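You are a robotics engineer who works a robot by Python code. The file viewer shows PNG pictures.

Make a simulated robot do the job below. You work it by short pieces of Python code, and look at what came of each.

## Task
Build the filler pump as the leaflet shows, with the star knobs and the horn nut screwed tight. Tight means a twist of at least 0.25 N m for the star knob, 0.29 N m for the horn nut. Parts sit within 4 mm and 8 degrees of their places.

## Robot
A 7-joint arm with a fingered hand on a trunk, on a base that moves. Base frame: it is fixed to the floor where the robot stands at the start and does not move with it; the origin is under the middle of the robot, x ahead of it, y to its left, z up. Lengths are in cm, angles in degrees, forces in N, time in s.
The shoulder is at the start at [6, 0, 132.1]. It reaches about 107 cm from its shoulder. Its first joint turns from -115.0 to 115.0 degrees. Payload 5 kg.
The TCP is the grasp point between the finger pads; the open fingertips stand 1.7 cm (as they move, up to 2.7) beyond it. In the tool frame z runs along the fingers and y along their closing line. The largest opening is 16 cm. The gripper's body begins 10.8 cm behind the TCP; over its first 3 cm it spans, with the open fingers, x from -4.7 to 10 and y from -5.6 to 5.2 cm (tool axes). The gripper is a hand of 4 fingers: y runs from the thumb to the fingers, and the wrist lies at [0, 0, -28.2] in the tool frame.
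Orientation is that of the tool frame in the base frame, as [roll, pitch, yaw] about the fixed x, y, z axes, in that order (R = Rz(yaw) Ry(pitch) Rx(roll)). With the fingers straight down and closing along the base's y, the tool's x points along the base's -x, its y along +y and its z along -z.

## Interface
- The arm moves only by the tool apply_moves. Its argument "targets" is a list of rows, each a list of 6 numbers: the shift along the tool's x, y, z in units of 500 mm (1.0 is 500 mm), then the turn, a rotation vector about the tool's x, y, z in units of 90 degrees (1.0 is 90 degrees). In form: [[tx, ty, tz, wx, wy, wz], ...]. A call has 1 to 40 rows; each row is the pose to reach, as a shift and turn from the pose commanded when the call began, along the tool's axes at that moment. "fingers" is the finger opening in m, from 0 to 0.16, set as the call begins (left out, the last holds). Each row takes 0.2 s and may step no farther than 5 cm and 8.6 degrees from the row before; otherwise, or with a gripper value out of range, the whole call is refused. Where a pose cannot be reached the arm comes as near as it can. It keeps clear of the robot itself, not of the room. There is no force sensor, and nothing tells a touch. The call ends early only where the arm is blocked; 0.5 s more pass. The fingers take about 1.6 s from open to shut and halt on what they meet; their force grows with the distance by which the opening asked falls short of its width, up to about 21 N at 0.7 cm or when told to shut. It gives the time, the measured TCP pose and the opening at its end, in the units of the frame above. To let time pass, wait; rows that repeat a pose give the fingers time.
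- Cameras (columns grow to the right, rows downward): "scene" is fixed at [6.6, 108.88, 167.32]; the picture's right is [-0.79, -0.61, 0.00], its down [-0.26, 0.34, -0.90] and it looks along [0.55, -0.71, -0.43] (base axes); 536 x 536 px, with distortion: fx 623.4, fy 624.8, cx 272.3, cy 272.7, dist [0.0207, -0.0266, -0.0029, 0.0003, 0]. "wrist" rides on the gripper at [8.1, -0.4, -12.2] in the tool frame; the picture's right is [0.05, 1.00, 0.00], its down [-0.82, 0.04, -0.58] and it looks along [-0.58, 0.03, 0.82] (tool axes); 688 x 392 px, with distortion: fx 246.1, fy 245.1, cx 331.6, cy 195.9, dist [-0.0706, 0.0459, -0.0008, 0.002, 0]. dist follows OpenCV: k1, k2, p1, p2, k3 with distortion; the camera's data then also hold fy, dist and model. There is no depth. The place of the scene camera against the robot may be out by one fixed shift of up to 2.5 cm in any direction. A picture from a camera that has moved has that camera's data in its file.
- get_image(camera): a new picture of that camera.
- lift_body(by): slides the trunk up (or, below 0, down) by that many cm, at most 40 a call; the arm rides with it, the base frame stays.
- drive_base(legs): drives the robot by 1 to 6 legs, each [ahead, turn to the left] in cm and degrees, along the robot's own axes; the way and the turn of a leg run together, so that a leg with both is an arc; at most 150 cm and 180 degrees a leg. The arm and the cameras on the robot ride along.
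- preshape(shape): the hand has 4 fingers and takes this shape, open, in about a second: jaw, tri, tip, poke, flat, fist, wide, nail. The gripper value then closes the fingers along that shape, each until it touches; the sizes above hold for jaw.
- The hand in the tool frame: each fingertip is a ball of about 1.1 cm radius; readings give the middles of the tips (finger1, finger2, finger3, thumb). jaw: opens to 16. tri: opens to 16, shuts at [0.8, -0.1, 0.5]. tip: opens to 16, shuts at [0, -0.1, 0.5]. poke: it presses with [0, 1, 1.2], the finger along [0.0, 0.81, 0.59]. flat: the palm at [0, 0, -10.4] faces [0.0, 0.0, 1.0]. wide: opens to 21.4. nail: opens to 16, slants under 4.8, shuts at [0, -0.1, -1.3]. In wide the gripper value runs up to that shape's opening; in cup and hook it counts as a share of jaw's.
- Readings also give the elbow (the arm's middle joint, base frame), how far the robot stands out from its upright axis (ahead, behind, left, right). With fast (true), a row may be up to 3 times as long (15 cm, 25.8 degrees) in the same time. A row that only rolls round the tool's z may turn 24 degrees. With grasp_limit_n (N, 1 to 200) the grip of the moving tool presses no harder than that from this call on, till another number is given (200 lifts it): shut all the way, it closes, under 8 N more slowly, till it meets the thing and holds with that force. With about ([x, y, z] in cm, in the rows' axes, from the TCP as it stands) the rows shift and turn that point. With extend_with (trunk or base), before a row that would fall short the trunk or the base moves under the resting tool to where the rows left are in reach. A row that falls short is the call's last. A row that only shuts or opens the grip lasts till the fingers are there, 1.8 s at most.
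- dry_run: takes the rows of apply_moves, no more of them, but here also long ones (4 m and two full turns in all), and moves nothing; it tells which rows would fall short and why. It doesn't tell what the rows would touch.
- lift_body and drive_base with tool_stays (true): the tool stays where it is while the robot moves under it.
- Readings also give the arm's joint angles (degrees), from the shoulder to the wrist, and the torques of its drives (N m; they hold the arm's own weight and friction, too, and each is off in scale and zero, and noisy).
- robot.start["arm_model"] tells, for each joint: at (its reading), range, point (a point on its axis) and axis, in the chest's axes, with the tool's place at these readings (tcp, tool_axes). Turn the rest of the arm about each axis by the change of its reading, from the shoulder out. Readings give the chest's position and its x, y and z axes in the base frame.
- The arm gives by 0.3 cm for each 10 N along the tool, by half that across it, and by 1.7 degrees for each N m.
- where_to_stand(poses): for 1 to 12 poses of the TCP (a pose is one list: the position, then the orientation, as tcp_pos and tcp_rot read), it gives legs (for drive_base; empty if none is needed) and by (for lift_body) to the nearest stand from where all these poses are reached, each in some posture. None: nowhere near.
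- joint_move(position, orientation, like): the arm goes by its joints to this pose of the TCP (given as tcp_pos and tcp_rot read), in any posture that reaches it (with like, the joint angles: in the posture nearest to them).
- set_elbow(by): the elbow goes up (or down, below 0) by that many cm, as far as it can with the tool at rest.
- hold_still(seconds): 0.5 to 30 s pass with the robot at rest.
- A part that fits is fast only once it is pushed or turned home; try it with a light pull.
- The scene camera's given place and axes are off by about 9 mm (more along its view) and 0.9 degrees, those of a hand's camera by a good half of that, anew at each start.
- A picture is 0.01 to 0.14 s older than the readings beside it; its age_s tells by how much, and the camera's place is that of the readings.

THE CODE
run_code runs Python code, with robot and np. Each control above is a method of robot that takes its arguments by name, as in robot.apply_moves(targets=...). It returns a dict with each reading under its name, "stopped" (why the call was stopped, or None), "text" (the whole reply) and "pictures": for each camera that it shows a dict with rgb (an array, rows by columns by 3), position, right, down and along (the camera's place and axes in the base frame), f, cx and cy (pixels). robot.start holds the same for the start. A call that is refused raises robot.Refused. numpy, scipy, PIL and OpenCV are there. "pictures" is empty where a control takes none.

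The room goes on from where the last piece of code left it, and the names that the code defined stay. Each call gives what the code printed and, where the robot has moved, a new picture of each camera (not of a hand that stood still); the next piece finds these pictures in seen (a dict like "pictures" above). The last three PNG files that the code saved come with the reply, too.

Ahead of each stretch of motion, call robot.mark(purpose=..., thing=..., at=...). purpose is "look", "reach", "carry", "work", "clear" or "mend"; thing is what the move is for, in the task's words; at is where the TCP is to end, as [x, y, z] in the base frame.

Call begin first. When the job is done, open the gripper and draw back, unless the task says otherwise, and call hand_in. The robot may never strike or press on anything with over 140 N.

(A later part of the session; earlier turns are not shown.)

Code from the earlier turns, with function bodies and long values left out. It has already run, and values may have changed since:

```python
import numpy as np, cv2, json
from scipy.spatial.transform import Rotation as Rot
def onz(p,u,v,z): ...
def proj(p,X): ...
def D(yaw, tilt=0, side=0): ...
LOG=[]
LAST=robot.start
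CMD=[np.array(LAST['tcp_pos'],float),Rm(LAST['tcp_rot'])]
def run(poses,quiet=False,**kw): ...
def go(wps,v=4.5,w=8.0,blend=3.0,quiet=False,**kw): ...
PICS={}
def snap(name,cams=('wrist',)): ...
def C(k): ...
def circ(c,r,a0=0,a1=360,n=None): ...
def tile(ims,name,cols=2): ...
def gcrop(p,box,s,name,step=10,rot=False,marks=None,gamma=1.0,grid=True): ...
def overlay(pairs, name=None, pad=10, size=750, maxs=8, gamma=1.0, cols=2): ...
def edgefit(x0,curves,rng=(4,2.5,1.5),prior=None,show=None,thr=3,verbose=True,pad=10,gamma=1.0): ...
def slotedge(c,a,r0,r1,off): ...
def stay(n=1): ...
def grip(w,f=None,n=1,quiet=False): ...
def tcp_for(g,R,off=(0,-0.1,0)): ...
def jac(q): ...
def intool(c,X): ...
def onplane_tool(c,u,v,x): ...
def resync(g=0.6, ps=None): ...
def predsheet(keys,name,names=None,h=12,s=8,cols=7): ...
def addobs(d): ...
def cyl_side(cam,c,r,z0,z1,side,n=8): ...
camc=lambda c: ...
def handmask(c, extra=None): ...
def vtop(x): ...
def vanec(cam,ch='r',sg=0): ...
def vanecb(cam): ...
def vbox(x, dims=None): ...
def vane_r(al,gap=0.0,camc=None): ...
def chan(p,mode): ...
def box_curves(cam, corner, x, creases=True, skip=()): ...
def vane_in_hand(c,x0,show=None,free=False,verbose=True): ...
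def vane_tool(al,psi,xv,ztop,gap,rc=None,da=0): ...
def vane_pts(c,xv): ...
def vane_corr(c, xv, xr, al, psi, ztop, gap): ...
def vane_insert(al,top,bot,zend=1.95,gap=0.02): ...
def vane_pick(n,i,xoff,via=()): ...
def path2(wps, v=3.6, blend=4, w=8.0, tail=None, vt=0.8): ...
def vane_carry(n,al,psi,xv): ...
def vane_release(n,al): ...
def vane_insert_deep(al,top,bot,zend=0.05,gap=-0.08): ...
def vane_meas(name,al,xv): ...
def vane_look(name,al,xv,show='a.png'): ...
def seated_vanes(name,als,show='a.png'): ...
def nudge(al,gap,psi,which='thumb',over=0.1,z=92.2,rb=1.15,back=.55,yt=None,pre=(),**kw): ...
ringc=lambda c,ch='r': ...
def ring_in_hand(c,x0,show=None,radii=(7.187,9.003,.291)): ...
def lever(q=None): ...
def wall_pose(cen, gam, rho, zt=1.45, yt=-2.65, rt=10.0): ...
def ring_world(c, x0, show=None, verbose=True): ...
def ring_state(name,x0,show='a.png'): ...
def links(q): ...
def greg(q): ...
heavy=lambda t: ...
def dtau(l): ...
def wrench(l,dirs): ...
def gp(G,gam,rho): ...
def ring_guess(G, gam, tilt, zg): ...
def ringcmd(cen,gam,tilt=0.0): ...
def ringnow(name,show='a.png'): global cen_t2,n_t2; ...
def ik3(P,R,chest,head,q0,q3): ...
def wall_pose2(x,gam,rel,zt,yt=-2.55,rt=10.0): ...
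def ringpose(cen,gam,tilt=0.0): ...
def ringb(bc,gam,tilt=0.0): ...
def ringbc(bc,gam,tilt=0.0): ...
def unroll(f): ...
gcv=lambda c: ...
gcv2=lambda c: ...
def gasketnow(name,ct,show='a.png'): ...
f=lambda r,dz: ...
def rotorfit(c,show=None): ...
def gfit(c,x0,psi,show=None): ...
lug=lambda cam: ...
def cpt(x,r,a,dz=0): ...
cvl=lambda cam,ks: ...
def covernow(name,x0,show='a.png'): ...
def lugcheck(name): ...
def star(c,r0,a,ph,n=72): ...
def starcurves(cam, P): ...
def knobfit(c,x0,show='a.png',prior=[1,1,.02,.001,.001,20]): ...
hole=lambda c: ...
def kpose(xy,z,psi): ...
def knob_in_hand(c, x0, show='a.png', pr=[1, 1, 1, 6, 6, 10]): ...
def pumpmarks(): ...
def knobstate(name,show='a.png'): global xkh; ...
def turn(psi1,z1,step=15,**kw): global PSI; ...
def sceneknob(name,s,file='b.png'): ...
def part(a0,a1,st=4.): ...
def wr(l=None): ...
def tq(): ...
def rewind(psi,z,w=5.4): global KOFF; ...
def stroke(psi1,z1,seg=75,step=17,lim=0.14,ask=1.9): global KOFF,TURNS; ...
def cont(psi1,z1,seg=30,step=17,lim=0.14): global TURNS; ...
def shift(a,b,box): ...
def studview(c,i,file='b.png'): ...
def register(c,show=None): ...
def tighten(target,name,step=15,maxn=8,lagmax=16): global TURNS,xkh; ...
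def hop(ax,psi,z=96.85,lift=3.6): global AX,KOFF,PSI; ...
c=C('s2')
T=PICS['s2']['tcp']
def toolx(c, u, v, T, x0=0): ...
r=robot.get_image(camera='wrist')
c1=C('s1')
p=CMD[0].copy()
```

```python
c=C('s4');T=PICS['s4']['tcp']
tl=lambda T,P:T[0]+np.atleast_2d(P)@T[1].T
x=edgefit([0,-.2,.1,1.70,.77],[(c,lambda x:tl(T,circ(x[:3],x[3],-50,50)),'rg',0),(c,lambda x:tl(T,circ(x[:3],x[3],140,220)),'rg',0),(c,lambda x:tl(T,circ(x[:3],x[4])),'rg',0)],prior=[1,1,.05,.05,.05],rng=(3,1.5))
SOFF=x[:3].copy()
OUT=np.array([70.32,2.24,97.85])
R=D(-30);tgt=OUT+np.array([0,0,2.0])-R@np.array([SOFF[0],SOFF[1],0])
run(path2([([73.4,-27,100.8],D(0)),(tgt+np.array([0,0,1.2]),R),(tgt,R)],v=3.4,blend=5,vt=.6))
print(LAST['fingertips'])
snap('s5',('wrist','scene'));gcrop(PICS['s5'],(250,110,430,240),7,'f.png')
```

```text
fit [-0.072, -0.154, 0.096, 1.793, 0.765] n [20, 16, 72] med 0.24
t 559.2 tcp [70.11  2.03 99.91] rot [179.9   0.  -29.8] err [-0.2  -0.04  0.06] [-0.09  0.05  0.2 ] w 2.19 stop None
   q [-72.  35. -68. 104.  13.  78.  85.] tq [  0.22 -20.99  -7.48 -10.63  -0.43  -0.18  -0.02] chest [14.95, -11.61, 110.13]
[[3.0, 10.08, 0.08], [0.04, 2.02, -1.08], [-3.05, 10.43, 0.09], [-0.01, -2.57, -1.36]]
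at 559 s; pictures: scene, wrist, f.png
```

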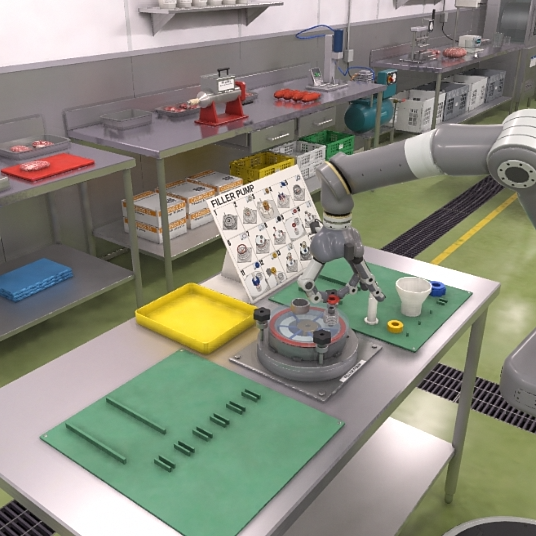

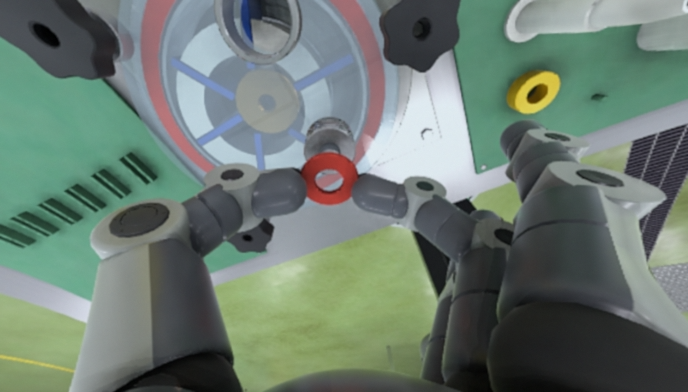

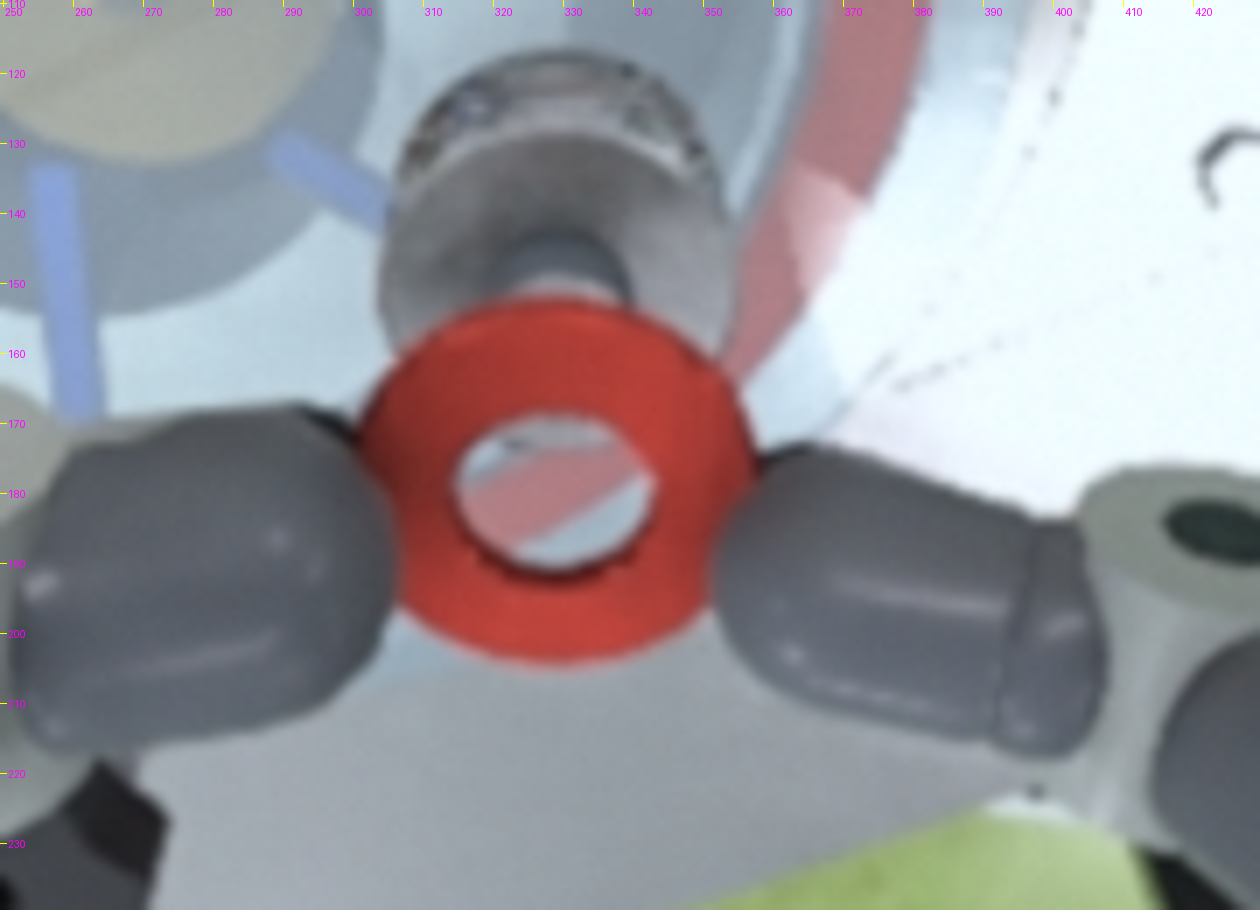

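```python
c=C('s5')
def outm(o,zf=96.55,zt=97.85): return [circ([o[0],o[1],zf],1.72),circ([o[0],o[1],zf],.72),circ([o[0],o[1],zt],.72),circ([o[0],o[1],94.27],1.72)]
prs=[]
for k in ['s5','k1v','k2g','k3i','k3a','k2b','k1a','cv8']:
    cc=C(k);u=proj(cc,np.array([[70.32,2.24,96.5]]))[0];print(k,u.round(),cc['position'].round(1))
    if 0<u[0]<688 and 0<u[1]<392: prs.append((cc,[m[::4] for m in outm(OUT)]))
overlay(prs,'f.png',cols=3,size=500,maxs=10)
print(register(c))
```

```text
s5 [327. 153.] [ 76.8  -1.3 112. ]
k1v [187. 150.] [ 79.9  -0.  109. ]
k2g [ 48. 140.] [ 77.  17. 109.]
k3i [449. 248.] [ 70.3  18.4 109. ]
k3a [  -5. 2100.] [ 69.1 -29.6 104.6]
k2b [ 593. -434.] [ 79.1   5.3 111.3]
k1a [ 313. 1214.] [ 84.7 -34.9 104.4]
cv8 [382. 200.] [ 82.    9.2 112. ]
fit [-0.039, -0.107, 0.096] n [35, 32, 47, 61] med 0.26
[-0.04 -0.11  0.1 ]
at 559 s; pictures: f.png
```

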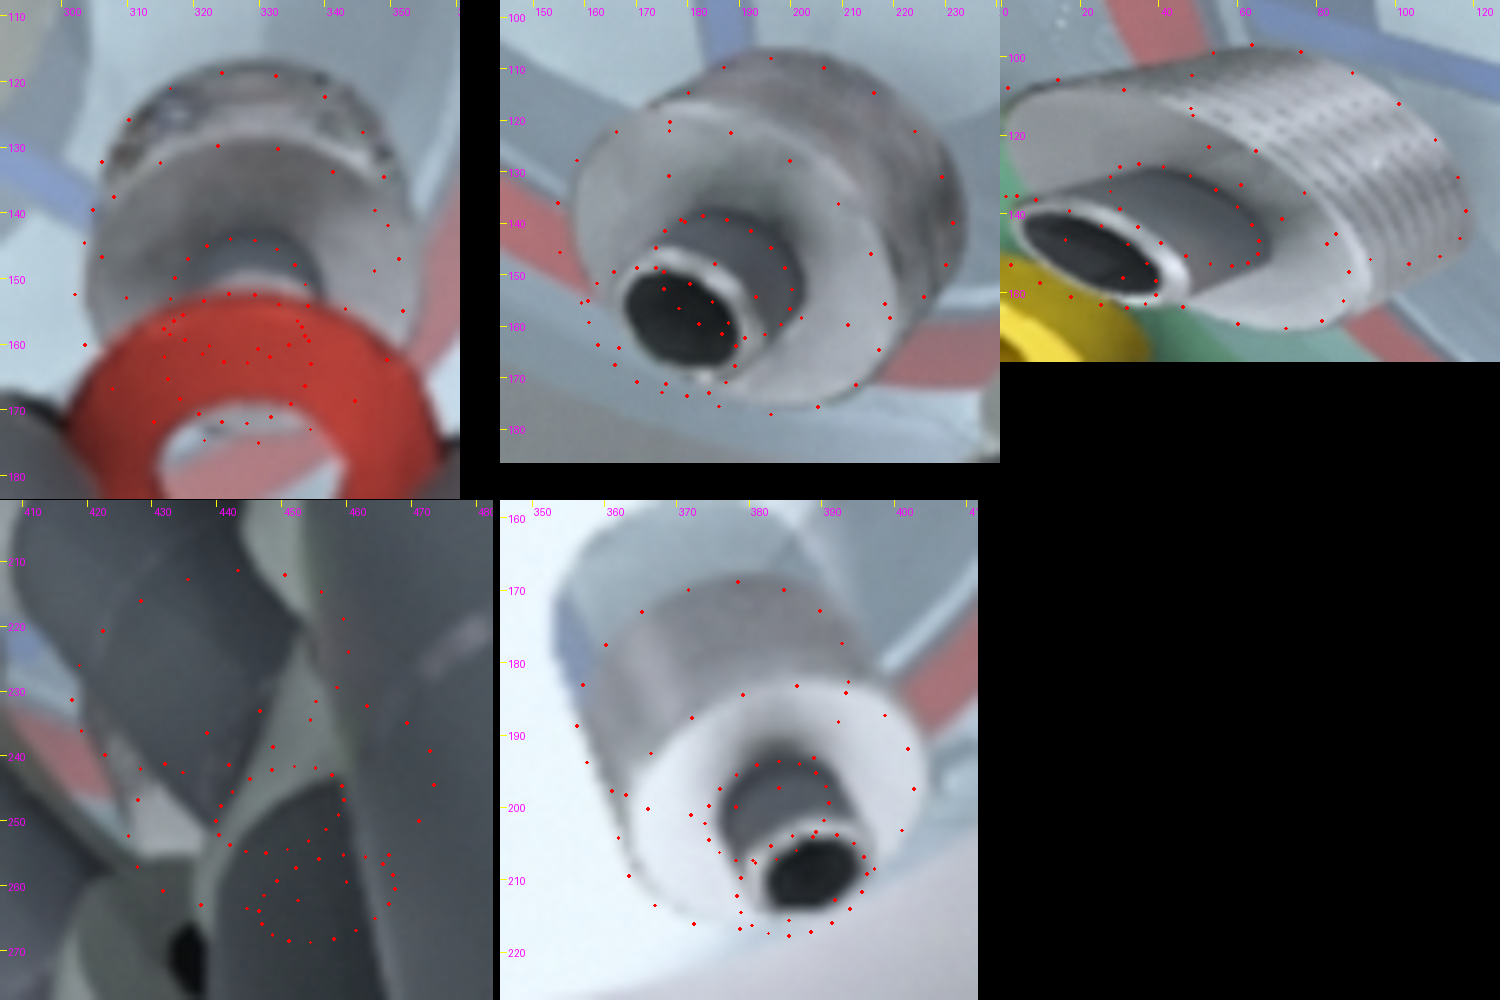

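```python
K=['s5','k1v','k2g'];CS={k:C(k) for k in K};OF={k:register(CS[k]) for k in K}
def azc(c,o): return np.degrees(np.arctan2(*(c['position']-o)[1::-1]))
cv=[]
for k in K:
    cc=CS[k];of=OF[k];a=azc(cc,OUT)
    mk=lambda zi,ri,a0,a1,of=of,a=a:(lambda x:circ(np.array([x[0],x[1],x[zi]])+of,x[ri],a+a0,a+a1))
    if k=='s5':
        cv+=[(cc,mk(2,4,-100,100),'lum',0),(cc,mk(2,5,-70,70),'lum',1),(cc,mk(3,5,-40,40),'lum',-1)]
    else:
        cv+=[(cc,mk(2,4,-130,130),'lum',0),(cc,mk(2,5,-80,80),'lum',1),(cc,mk(3,5,-70,70),'lum',-1),(cc,mk(3,6,0,360),'lum',1)]
x=edgefit([70.40,2.25,96.55,97.7,1.75,.72,.55],cv,rng=(3,1.5),show='f.png')
XO=x.copy()
# s5 alone with those heights
cc=CS['s5'];a=azc(cc,OUT);dz=OF['s5'][2]
y=edgefit(x[:2]+OF['s5'][:2],[(cc,lambda y:circ([*y,x[2]+dz],x[4],a-100,a+100),'lum',0),(cc,lambda y:circ([*y,x[2]+dz],x[5],a-70,a+70),'lum',1),(cc,lambda y:circ([*y,x[3]+dz],x[5],a-40,a+40),'lum',-1)],rng=(2,1.5))
T=PICS['s5']['tcp'];print('seal',tl(T,SOFF),'outlet in tool',T[1].T@(np.array([*y,x[3]+dz])-T[0]))
```

```text
fit [-0.039, -0.107, 0.096] n [35, 32, 47, 61] med 0.26
fit [0.026, 0.017, -0.039] n [26, 26, 29, 31] med 0.28
fit [0.046, 0.058, 0.023] n [29, 34, 50, 56] med 0.39
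fit [70.371, 2.168, 96.499, 97.666, 1.7, 0.793, 0.552] n [34, 23, 16, 40, 30, 24, 72, 39, 32, 24, 72] med 0.26
fit [70.357, 2.069] n [34, 22, 16] med 0.23
seal [[70.12  2.2  99.81]] outlet in tool [ 0.19 -0.16  2.15]
at 559 s; pictures: f.png
```

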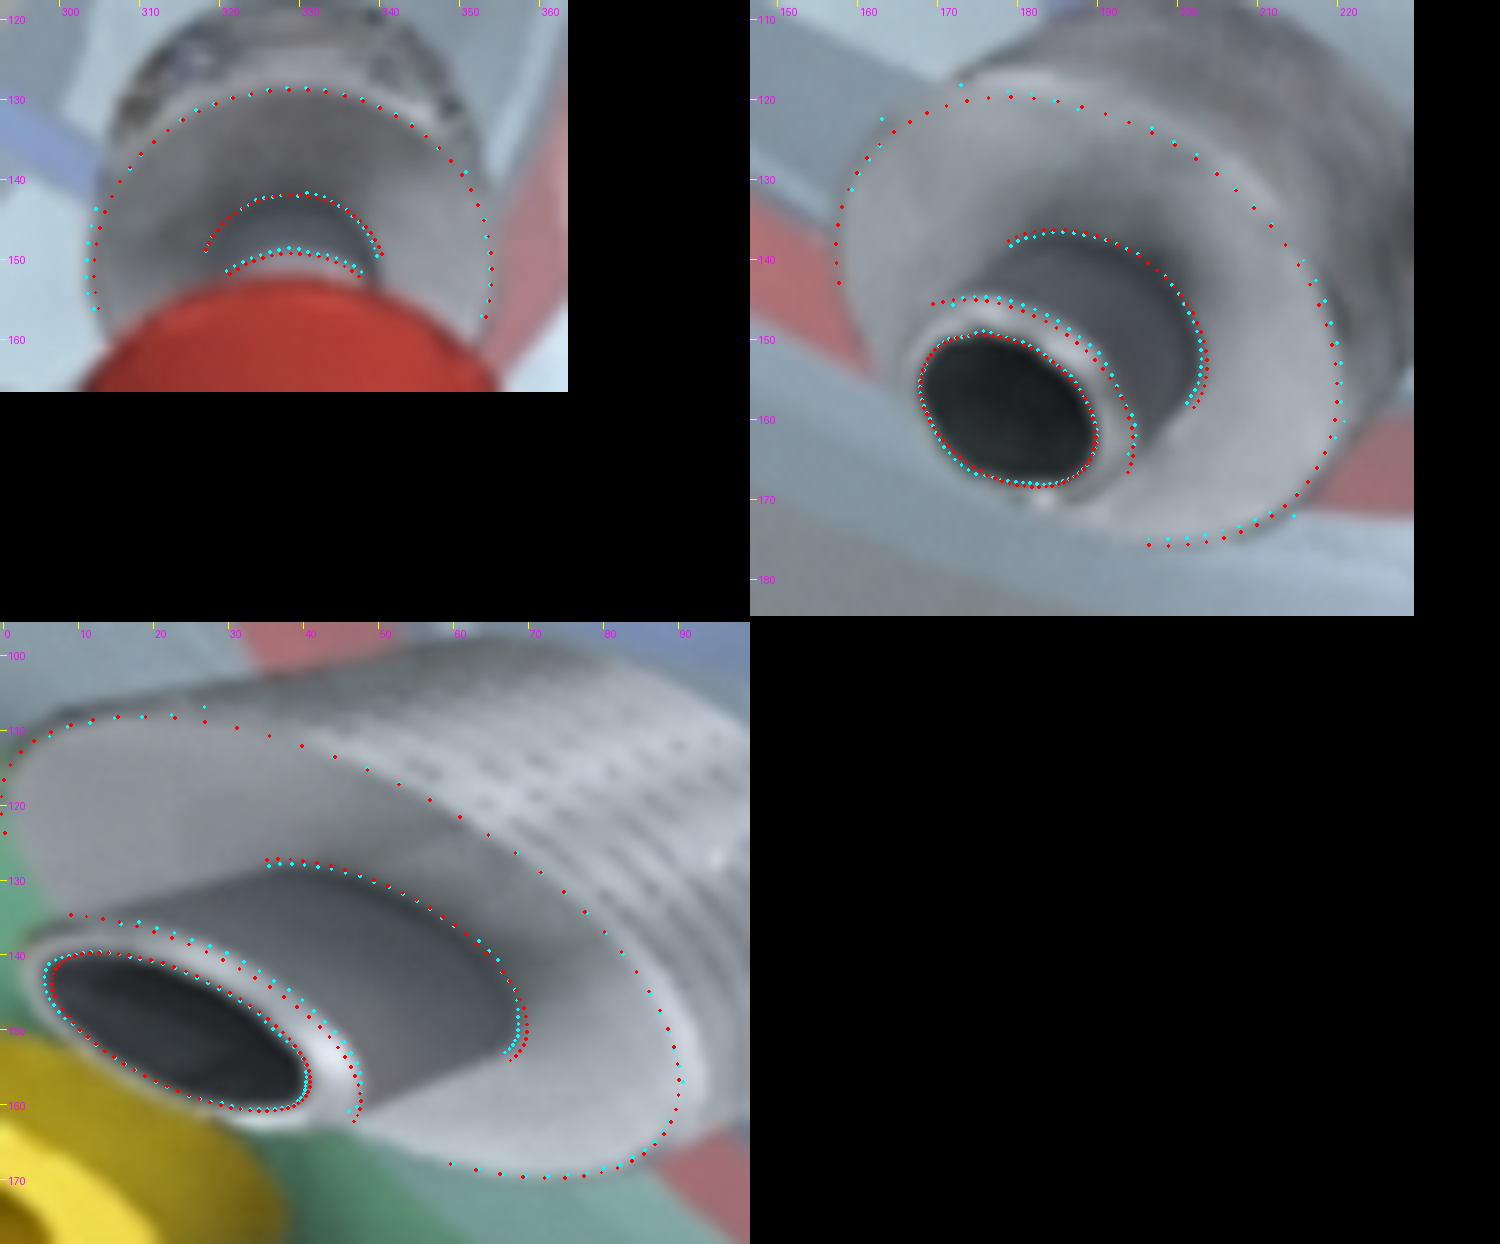

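```python
c=C('s4');T=PICS['s4']['tcp']
x=edgefit([-.05,-.17,.08,1.68,.8],[(c,lambda x:tl(T,circ(x[:3],x[3],140,220)),'r',0),(c,lambda x:tl(T,circ(x[:3],x[4])),'r',0)],prior=[1,1,.03,.03,.05],rng=(2,1.5),show='g.png')
SOFF=x[:3].copy();T=PICS['s5']['tcp']
d=np.array([*y,0])-tl(T,SOFF)[0];d[2]=0;print(d)
tgt=CMD[0]+d;tgt[2]=98.35
run(path2([(tgt+np.array([0,0,.6]),R),(tgt,R)],v=1.0,blend=.5,vt=.6))
snap('s6');gcrop(PICS['s6'],(280,125,380,215),10,'f.png')
```

```text
fit [-0.169, -0.158, 0.077, 1.739, 0.834] n [16, 72] med 0.19
[ 0.31 -0.18  0.  ]
t 560.1 tcp [70.55  1.93 98.45] rot [179.9   0.  -29.8] err [-0.07  0.04  0.1 ] [-0.09  0.05  0.2 ] w 2.14 stop None
   q [-70.  36. -67. 104.  15.  77.  84.] tq [  0.04 -21.87  -7.87 -10.4   -0.42  -0.17   0.03] chest [14.97, -11.61, 110.13]
at 560 s; pictures: scene, wrist, g.png, f.png
```

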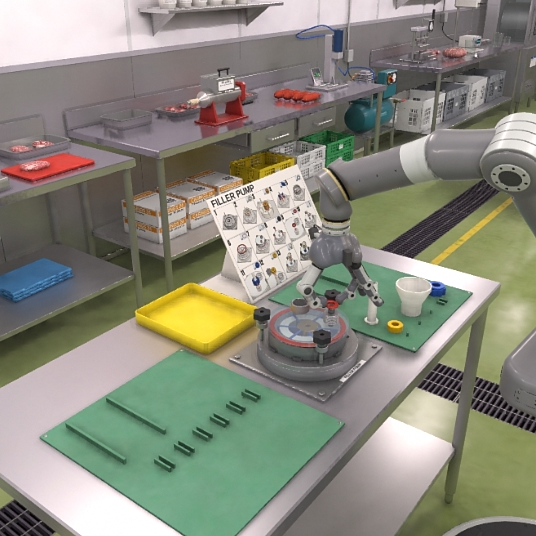

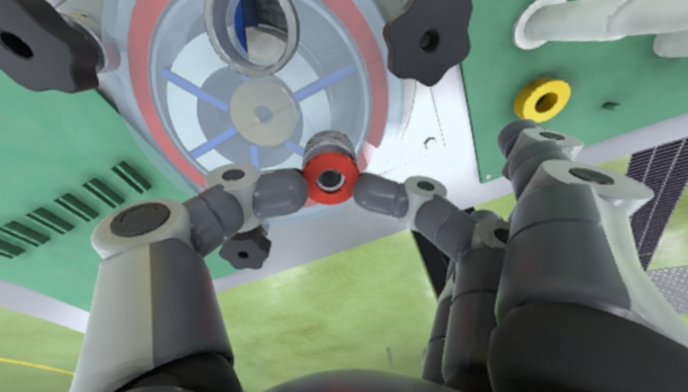

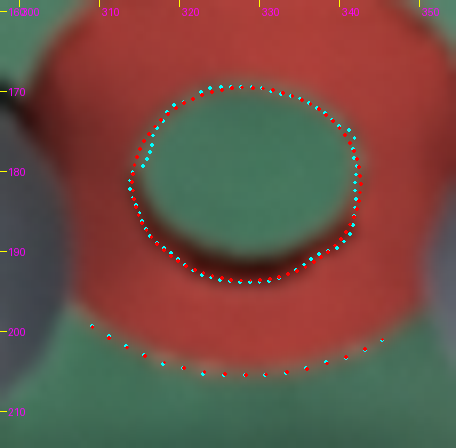

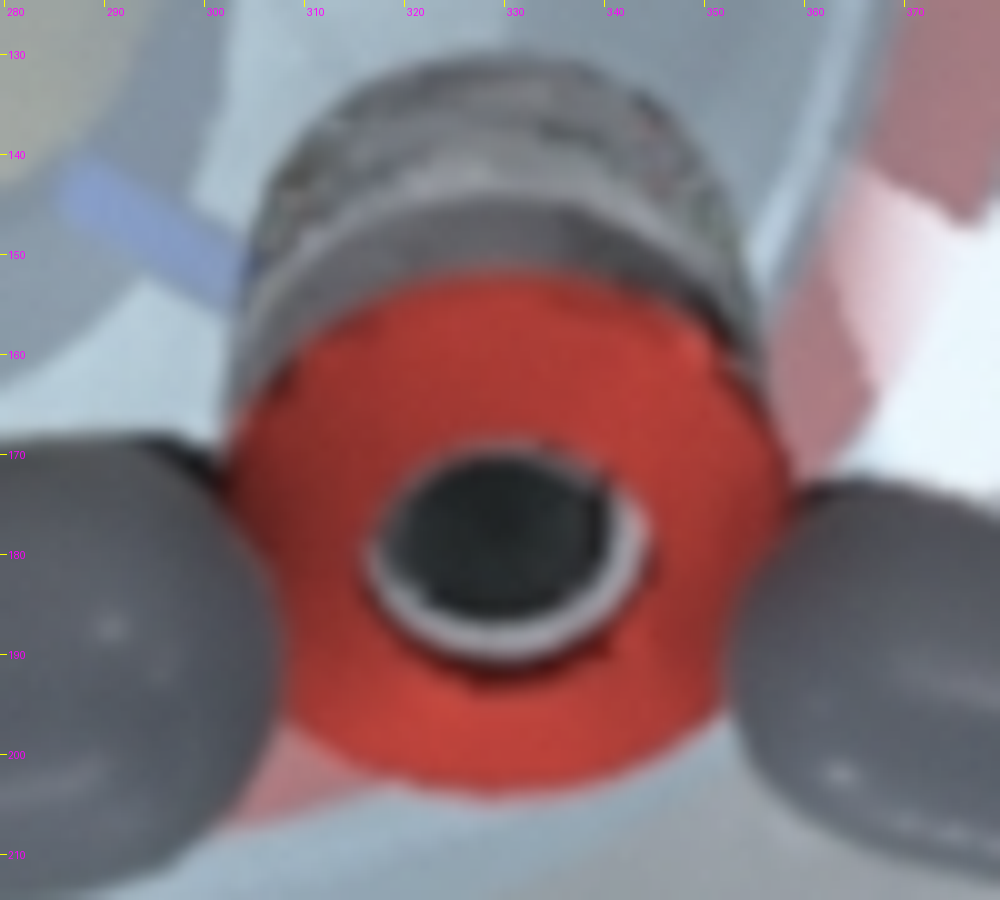

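```python
c=C('s6');T=PICS['s6']['tcp'];of=register(c);a=azc(c,OUT)
x=edgefit([-.15,-.08,.08,1.7,.82],[(c,lambda x:tl(T,circ(x[:3],x[3],140,220)),'r',0),(c,lambda x:tl(T,circ(x[:3],x[4],100,260)),'r',1),(c,lambda x:tl(T,circ(x[:3],x[4],-70,70)),'rg',1)],prior=[1,1,.03,.03,.05],rng=(2,1.5),show='g.png')
y=edgefit([70.36,2.08,.55],[(c,lambda y:circ([y[0],y[1],XO[3]+of[2]],y[2]),'b',1),(c,lambda y:circ([y[0],y[1],XO[2]+of[2]],1.7,a-70,a+70),'lum',0)],rng=(2,1.5),show='f.png')
print('seal',tl(T,x[:3]),'spigot',y,LAST['fingertips'])
```

```text
fit [0.067, -0.025, 0.097] n [36, 30, 39, 55] med 0.28
fit [-0.157, -0.129, 0.079, 1.707, 0.82] n [15, 0, 0] med 0.13
fit [70.387, 2.113, 0.595] n [69, 26] med 0.29
seal [[70.48  2.12 98.37]] spigot [70.39  2.11  0.6 ] [[3.07, 10.01, 0.18], [-0.01, 2.03, -1.13], [-3.05, 10.43, 0.09], [0.0, -2.42, -1.35]]
at 560 s; pictures: g.png, f.png
```

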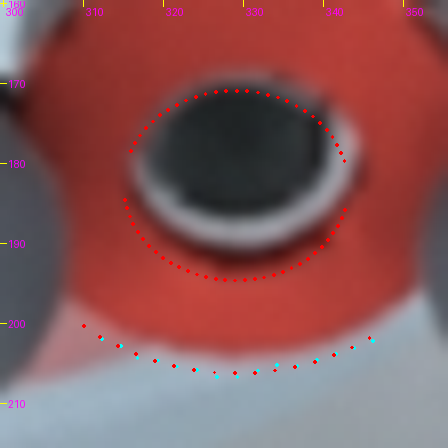

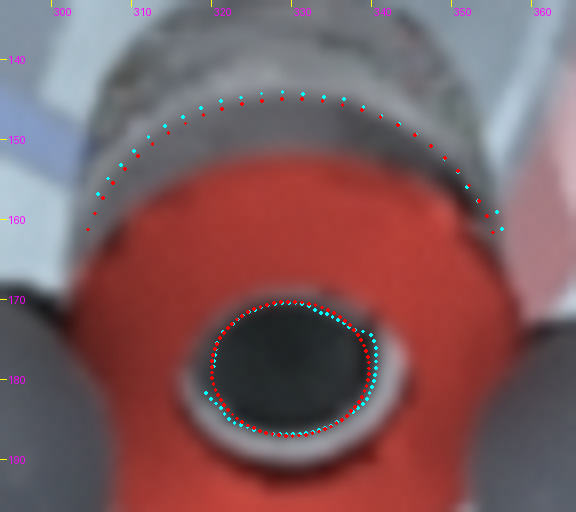

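```python
x=edgefit([-.1,-.08,.08,1.7,.82],[(c,lambda x:tl(T,circ(x[:3],x[3],140,220)),'rg',1),(c,lambda x:tl(T,circ(x[:3],x[4],110,250)),'r',-1),(c,lambda x:tl(T,circ(x[:3],x[4],-90,90)),'rg',-1)],prior=[1,1,.03,.03,.05],rng=(3,1.5),show='g.png')
print('seal',tl(T,x[:3]),'spigot',y)
```

```text
fit [-0.041, -0.068, 0.082, 1.677, 0.826] n [16, 28, 36] med 0.16
seal [[70.55  2.01 98.37]] spigot [70.39  2.11  0.6 ]
at 560 s; pictures: g.png
```

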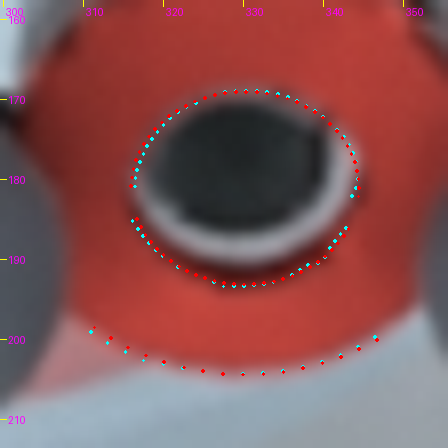

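```python
p=CMD[0]+np.array([-.13,.08,0])
run([(np.array([p[0],p[1],z]),R) for z in (98.2,97.9,97.55)])
print(wr()[0],LAST['fingertips'])
snap('s7');gcrop(PICS['s7'],(280,125,380,215),10,'f.png')
```

```text
t 561.0 tcp [70.29  1.99 97.6 ] rot [179.9   0.  -29.8] err [-0.2   0.02  0.05] [-0.09  0.05  0.2 ] w 2.14 stop None
   q [-71.  38. -67. 105.  17.  76.  84.] tq [  0.65 -21.48  -7.96 -10.72  -0.54  -0.16   0.04] chest [14.89, -11.55, 110.16]
[-0.68 -0.3   5.47 -0.04] [[3.07, 10.01, 0.18], [-0.01, 2.03, -1.13], [-3.05, 10.43, 0.09], [0.0, -2.42, -1.35]]
at 561 s; pictures: scene, wrist, f.png
```

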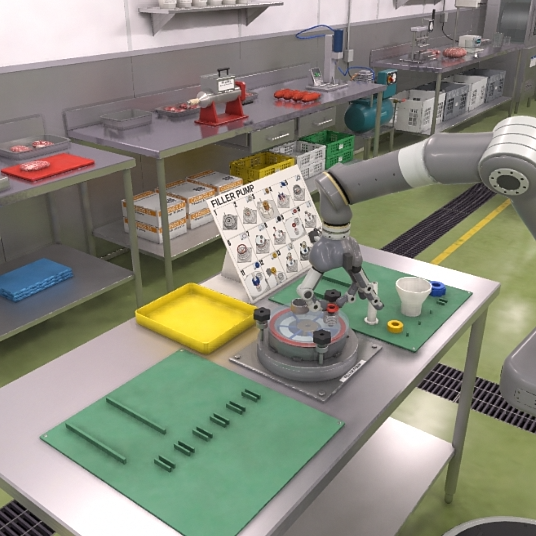

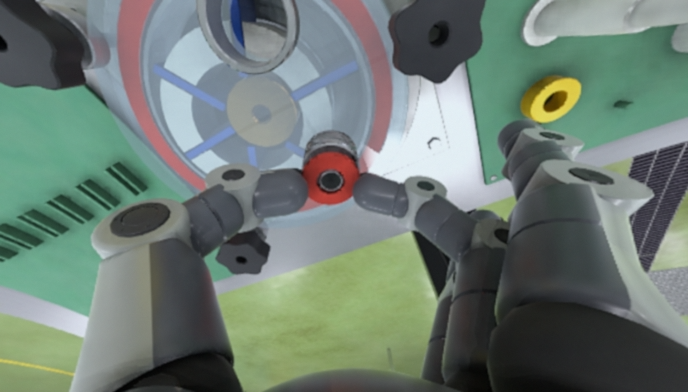

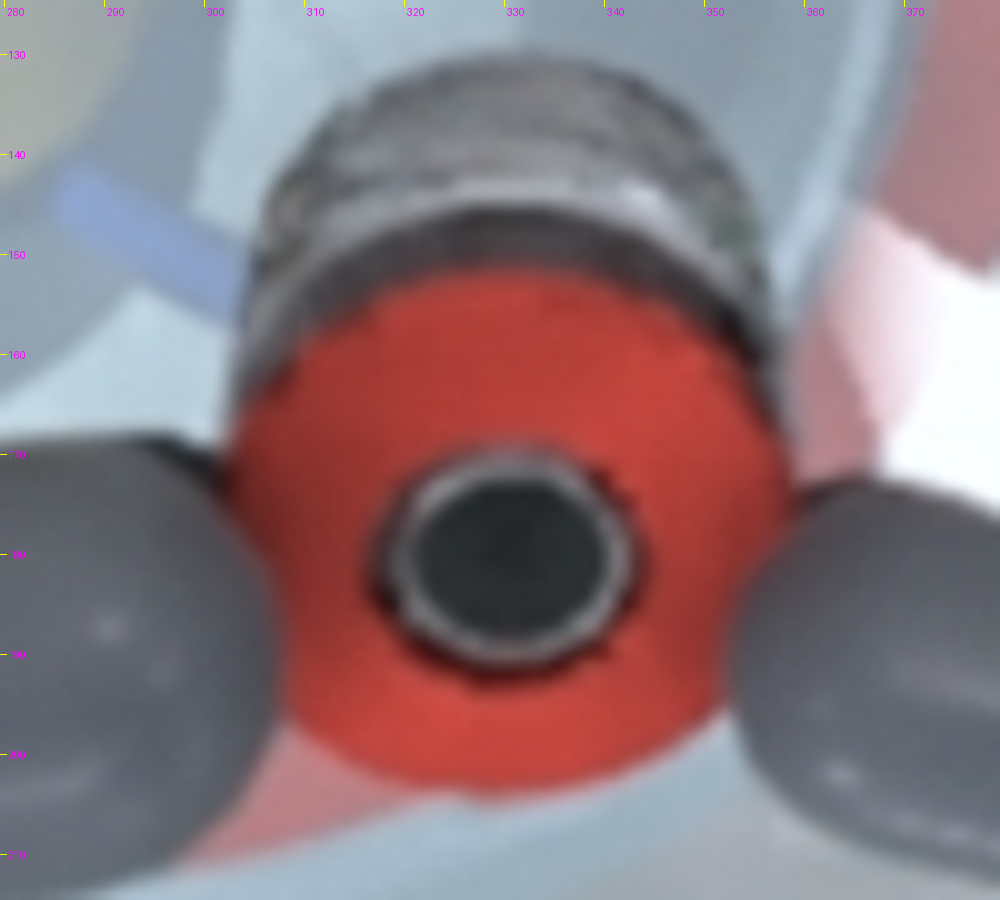

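```python
p=CMD[0]+np.array([.07,-.04,0])
run([(np.array([p[0],p[1],z]),R) for z in (97.25,96.95)])
print(wr()[0],LAST['fingertips'])
snap('s8');gcrop(PICS['s8'],(280,125,380,215),10,'f.png')
```

```text
t 561.7 tcp [70.37  2.08 97.12] rot [180.    0.  -29.8] err [-0.19  0.15  0.17] [ 0.  -0.   0.2] w 2.17 stop None
   q [-70.  38. -67. 105.  18.  76.  84.] tq [  1.07 -20.87  -8.3   -9.89  -0.66  -0.89   0.02] chest [14.84, -11.55, 110.17]
[ 1.45 -1.53  1.97 -0.02] [[3.07, 10.01, 0.18], [-0.01, 2.03, -1.13], [-3.05, 10.43, 0.09], [0.0, -2.42, -1.35]]
at 562 s; pictures: scene, wrist, f.png
```

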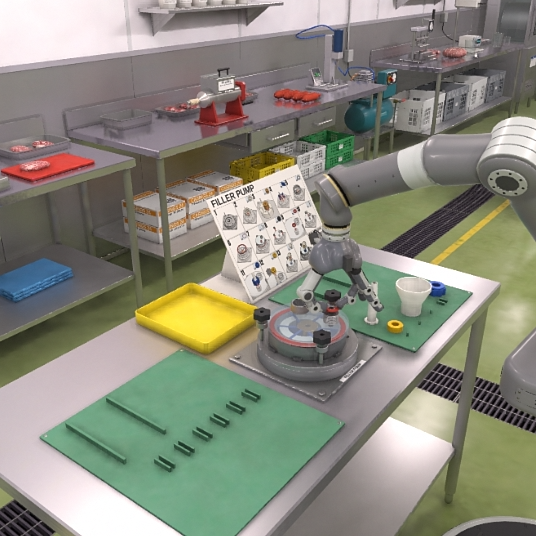

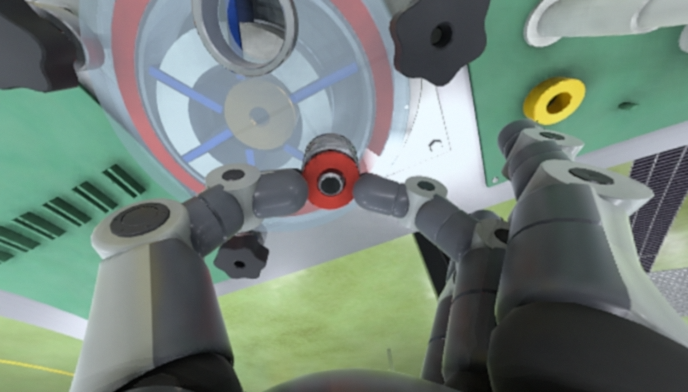

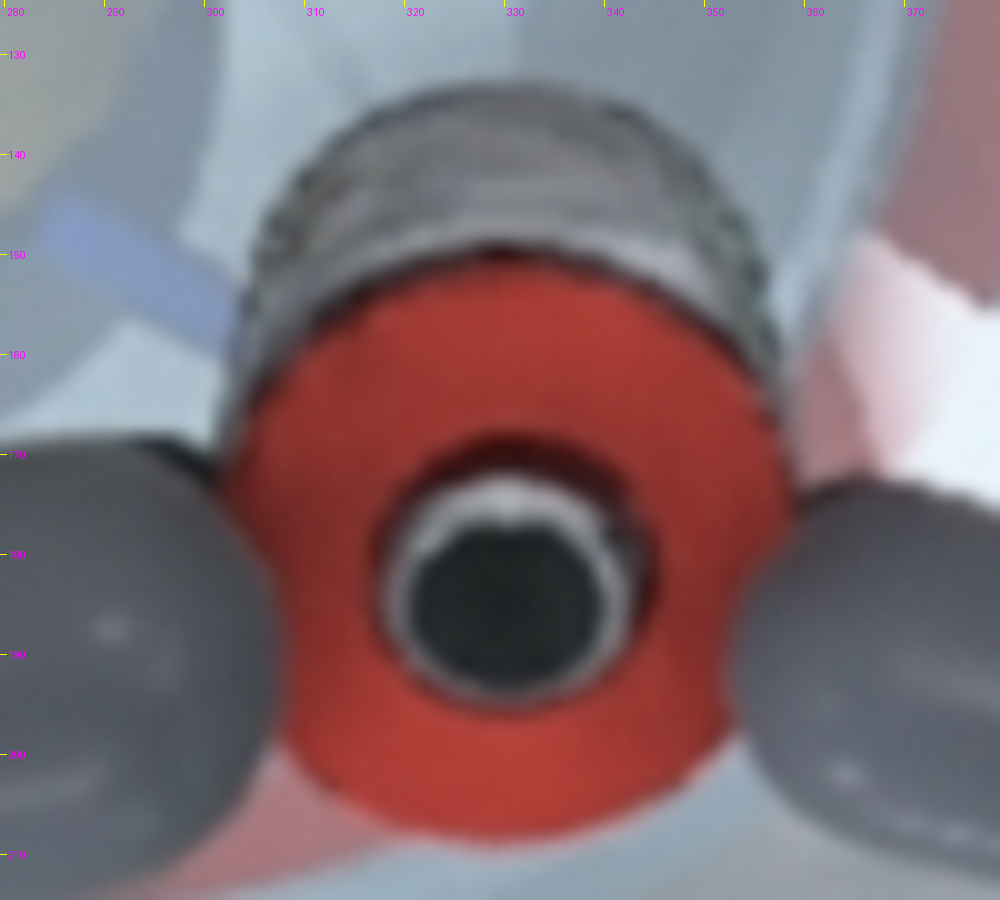

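```python
robot.mark(purpose='clear',thing='small red seal',at=[70.5,2,101.5])
grip(4.4,200,n=1)
snap('s9')
go([(CMD[0]+np.array([0,0,4.6]),R)],v=2.2,blend=1.5)
snap('s10',('wrist','scene'))
tile([gcrop(PICS['s9'],(280,125,380,215),7,None),gcrop(PICS['s10'],(280,90,380,180),7,None)],'f.png',2)
```

```text
t 563.2 tcp [70.48  2.01 97.02] rot [179.9   0.  -29.8] err [-0.08  0.08  0.07] [-0.09  0.05  0.2 ] w 4.24 stop None
   q [-70.  38. -67. 105.  18.  76.  84.] tq [  0.6  -21.54  -7.68 -10.53  -0.48  -0.1    0.  ] chest [14.87, -11.57, 110.16]
   tips [[3.03, 12.35, -1.37], [0.0, 3.33, -1.16], [-3.03, 12.37, -1.31], [0.04, -3.49, -1.32]]
t 564.3 tcp [ 70.44   2.11 101.5 ] rot [180.   -0.1 -29.8] err [-0.12  0.18 -0.05] [-0.05 -0.09  0.2 ] w 4.29 stop None
   q [-72.  35. -70. 102.  12.  81.  84.] tq [  0.81 -20.24  -7.15 -11.46  -0.57  -0.02  -0.04] chest [14.89, -11.56, 110.16]
at 564 s; pictures: scene, wrist, f.png
```

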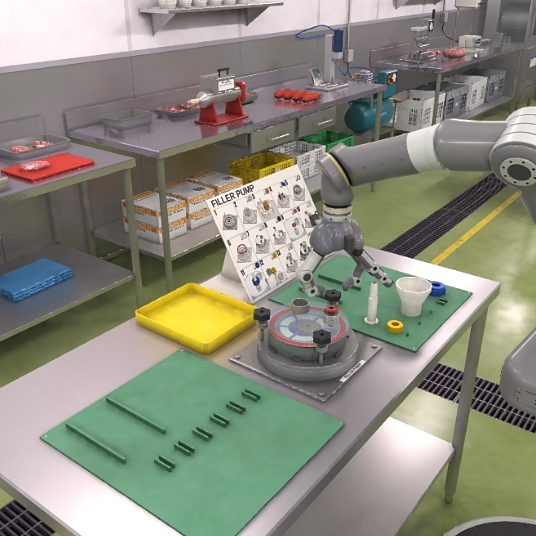

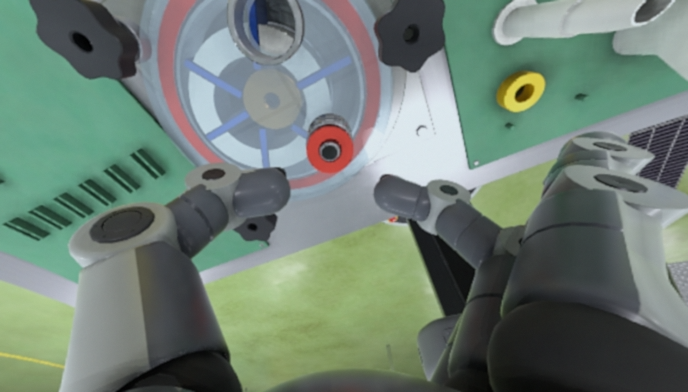

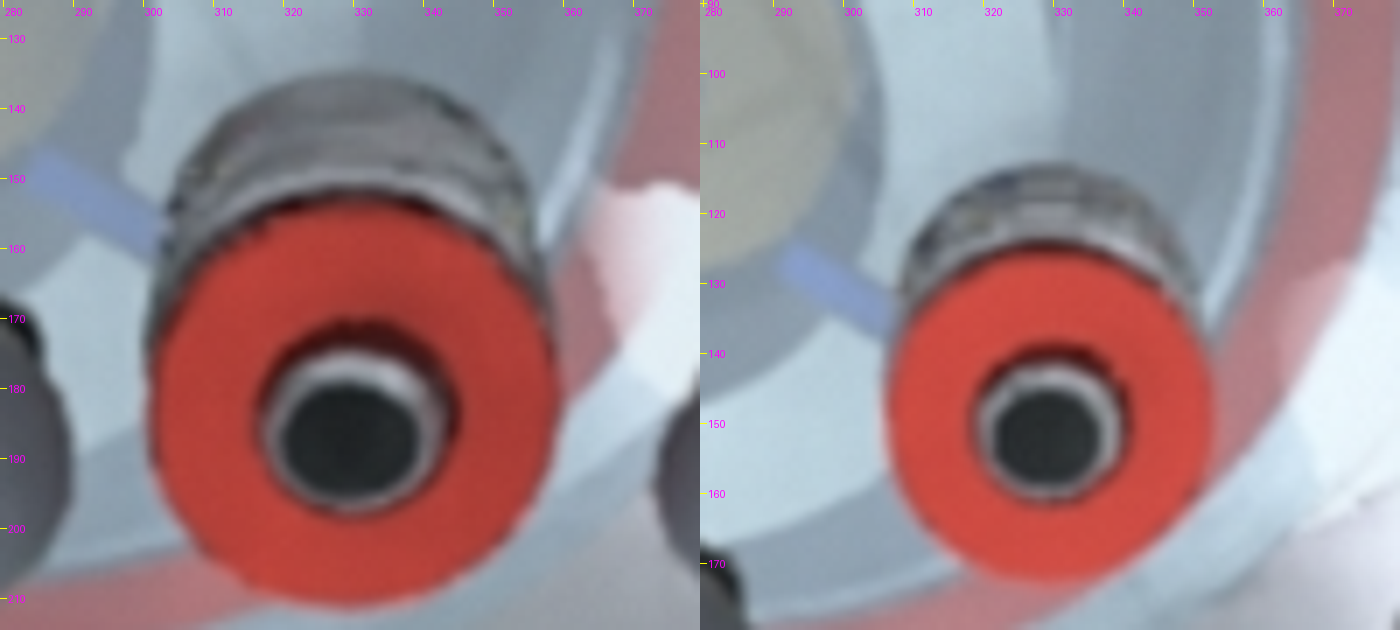

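```python
def tc(c0,tx,ty,r,a0=0,a1=360,dz=0):
    Rm=Rot.from_rotvec(np.radians([tx,ty,0])).as_matrix();return np.array(c0)+circ([0,0,dz],r,a0,a1)@Rm.T
K=['s9','s10'];CS={k:C(k) for k in K};OF={k:register(CS[k]) for k in K}
cv=[]
for k in K:
    cc=CS[k];of=OF[k]
    cv+=[(cc,lambda x,of=of:tc(x[:3]+of,x[3],x[4],x[5]),'rg',-1),(cc,lambda x,of=of:tc(x[:3]+of,x[3],x[4],x[6],-110,50),'r',1)]
x=edgefit([70.37,2.17,97.1,5,10,1.68,.82],cv,prior=[.1,.1,1,50,50,.02,.05],rng=(3,1.5),show='f.png')
sc=C('s10_s');u=proj(sc,np.array([[70.37,2.17,97]]))[0]
gcrop(PICS['s10_s'],(u[0]-22,u[1]-18,u[0]+22,u[1]+18),20,'g.png')
```

```text
fit [0.013, -0.042, 0.043] n [36, 26, 40, 46] med 0.36
fit [0.118, 0.024, -0.027] n [41, 43, 56, 61] med 0.25
fit [70.366, 2.11, 97.228, 15.948, 13.868, 1.707, 0.805] n [72, 32, 72, 32] med 0.18
at 564 s; pictures: f.png, g.png
```

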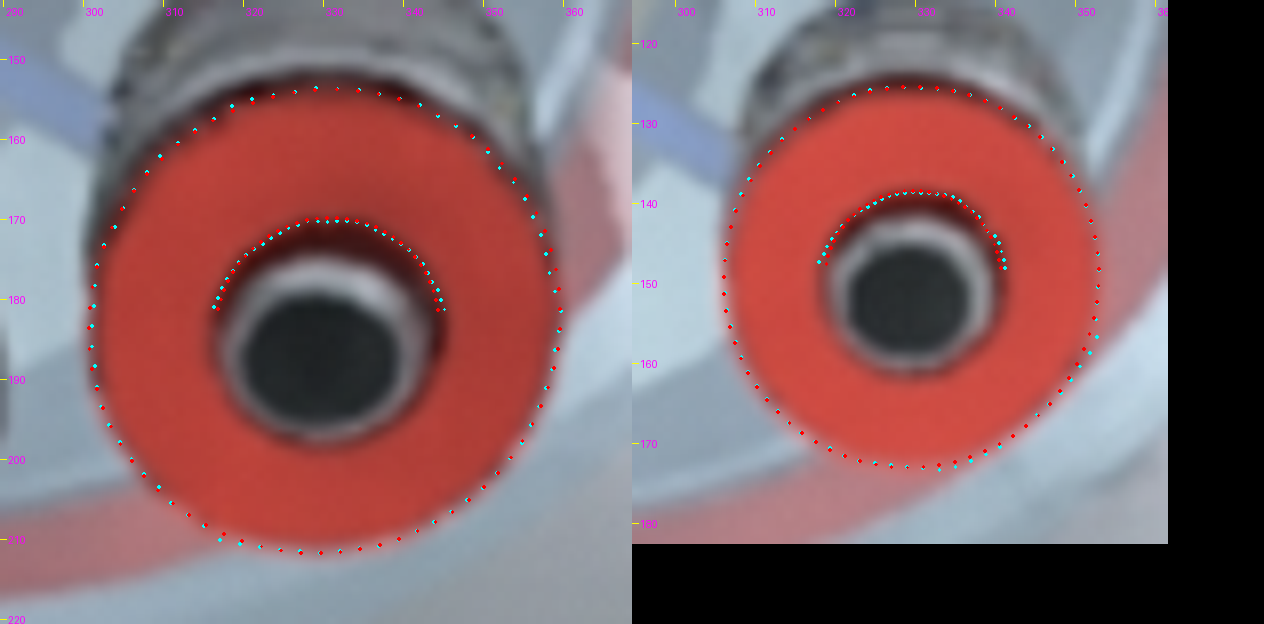

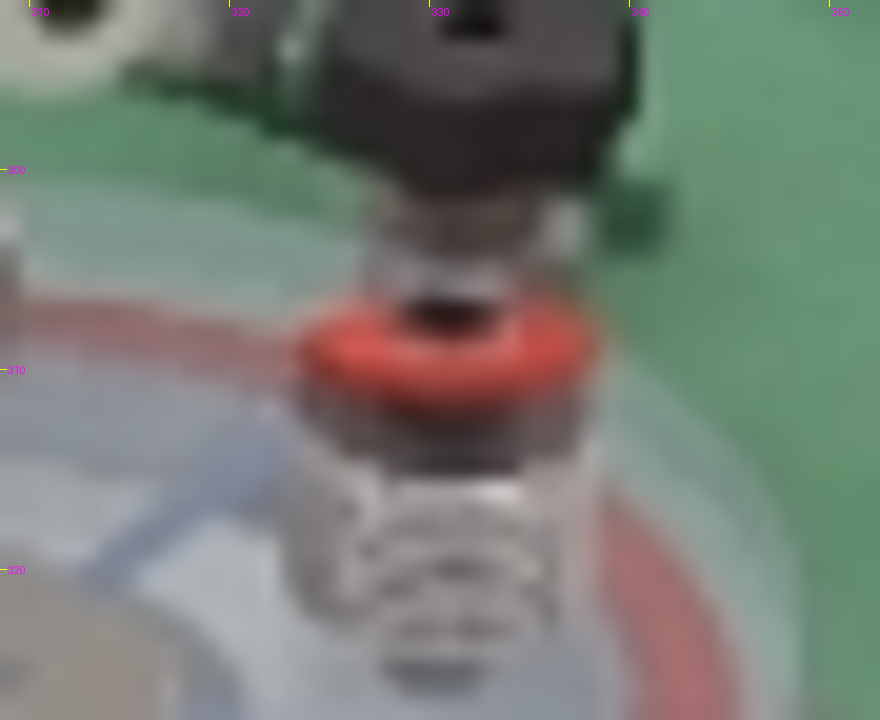

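```python
robot.mark(purpose='work',thing='small red seal (press it home)',at=[70.2,2.0,97.0])
R=D(-15)
go([([70.25,2.0,98.7],R)],v=0.8,w=4,blend=.8,fingers=0.014)
print(LAST['fingertips'],wr()[0])
snap('s11');gcrop(PICS['s11'],(280,125,380,215),10,'f.png')
```

```text
t 565.8 tcp [70.21  2.09 98.76] rot [-179.8   -0.1  -15.1] err [-0.04  0.09  0.06] [ 0.17 -0.15 -0.1 ] w 1.31 stop None
   q [-69.  33. -64. 105.  13.  75.  73.] tq [  0.11 -20.32  -6.92 -11.19  -0.39  -0.17   0.02] chest [14.87, -11.57, 110.16]
[[2.98, 12.09, -1.08], [-0.05, 1.48, -1.3], [-2.93, 12.19, -1.25], [0.07, -2.04, -1.37]] [-0.6   0.12  4.33 -0.03]
at 566 s; pictures: scene, wrist, f.png
```

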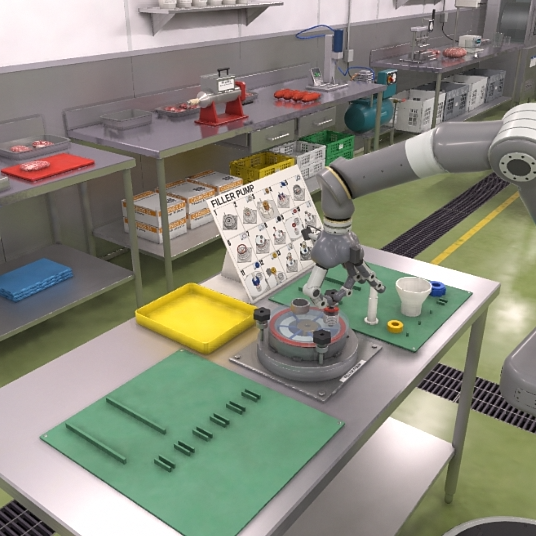

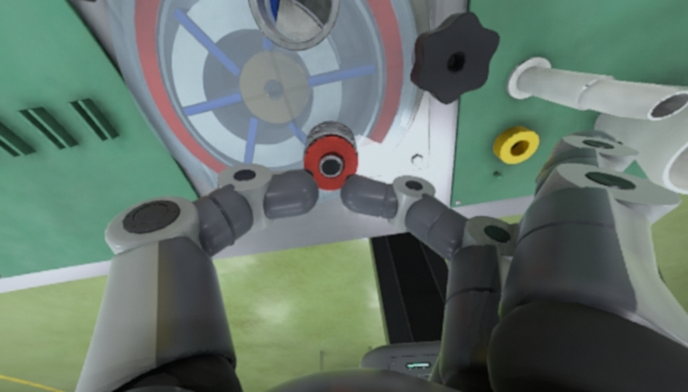

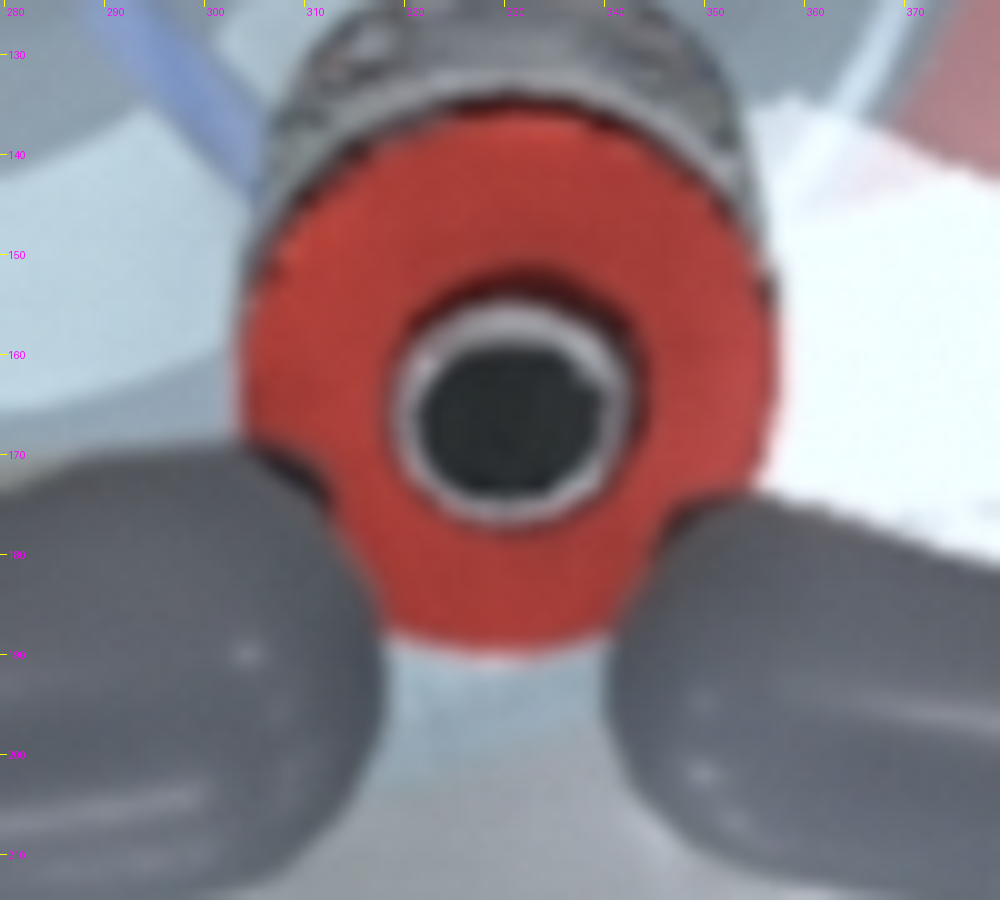

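```python
p=CMD[0]+R@np.array([0,.08,0])
run([(np.array([p[0],p[1],z]),R) for z in (98.1,97.6,97.25,96.95)])
print(wr()[0],LAST['fingertips'])
snap('s12');gcrop(PICS['s12'],(280,125,380,215),10,'f.png')
```

```text
t 567.1 tcp [70.26  1.94 97.02] rot [-179.8   -0.1  -15.2] err [0.03 0.02 0.07] [ 0.17 -0.15 -0.2 ] w 1.37 stop None
   q [-68.  35. -63. 106.  15.  73.  73.] tq [ -0.02 -21.54  -6.96 -10.63  -0.37  -0.21   0.01] chest [14.86, -11.58, 110.16]
[-0.8   0.19  4.81 -0.01] [[3.04, 12.24, -1.2], [0.1, 1.71, -1.16], [-2.97, 11.99, -1.11], [0.07, -2.04, -1.37]]
at 567 s; pictures: scene, wrist, f.png
```

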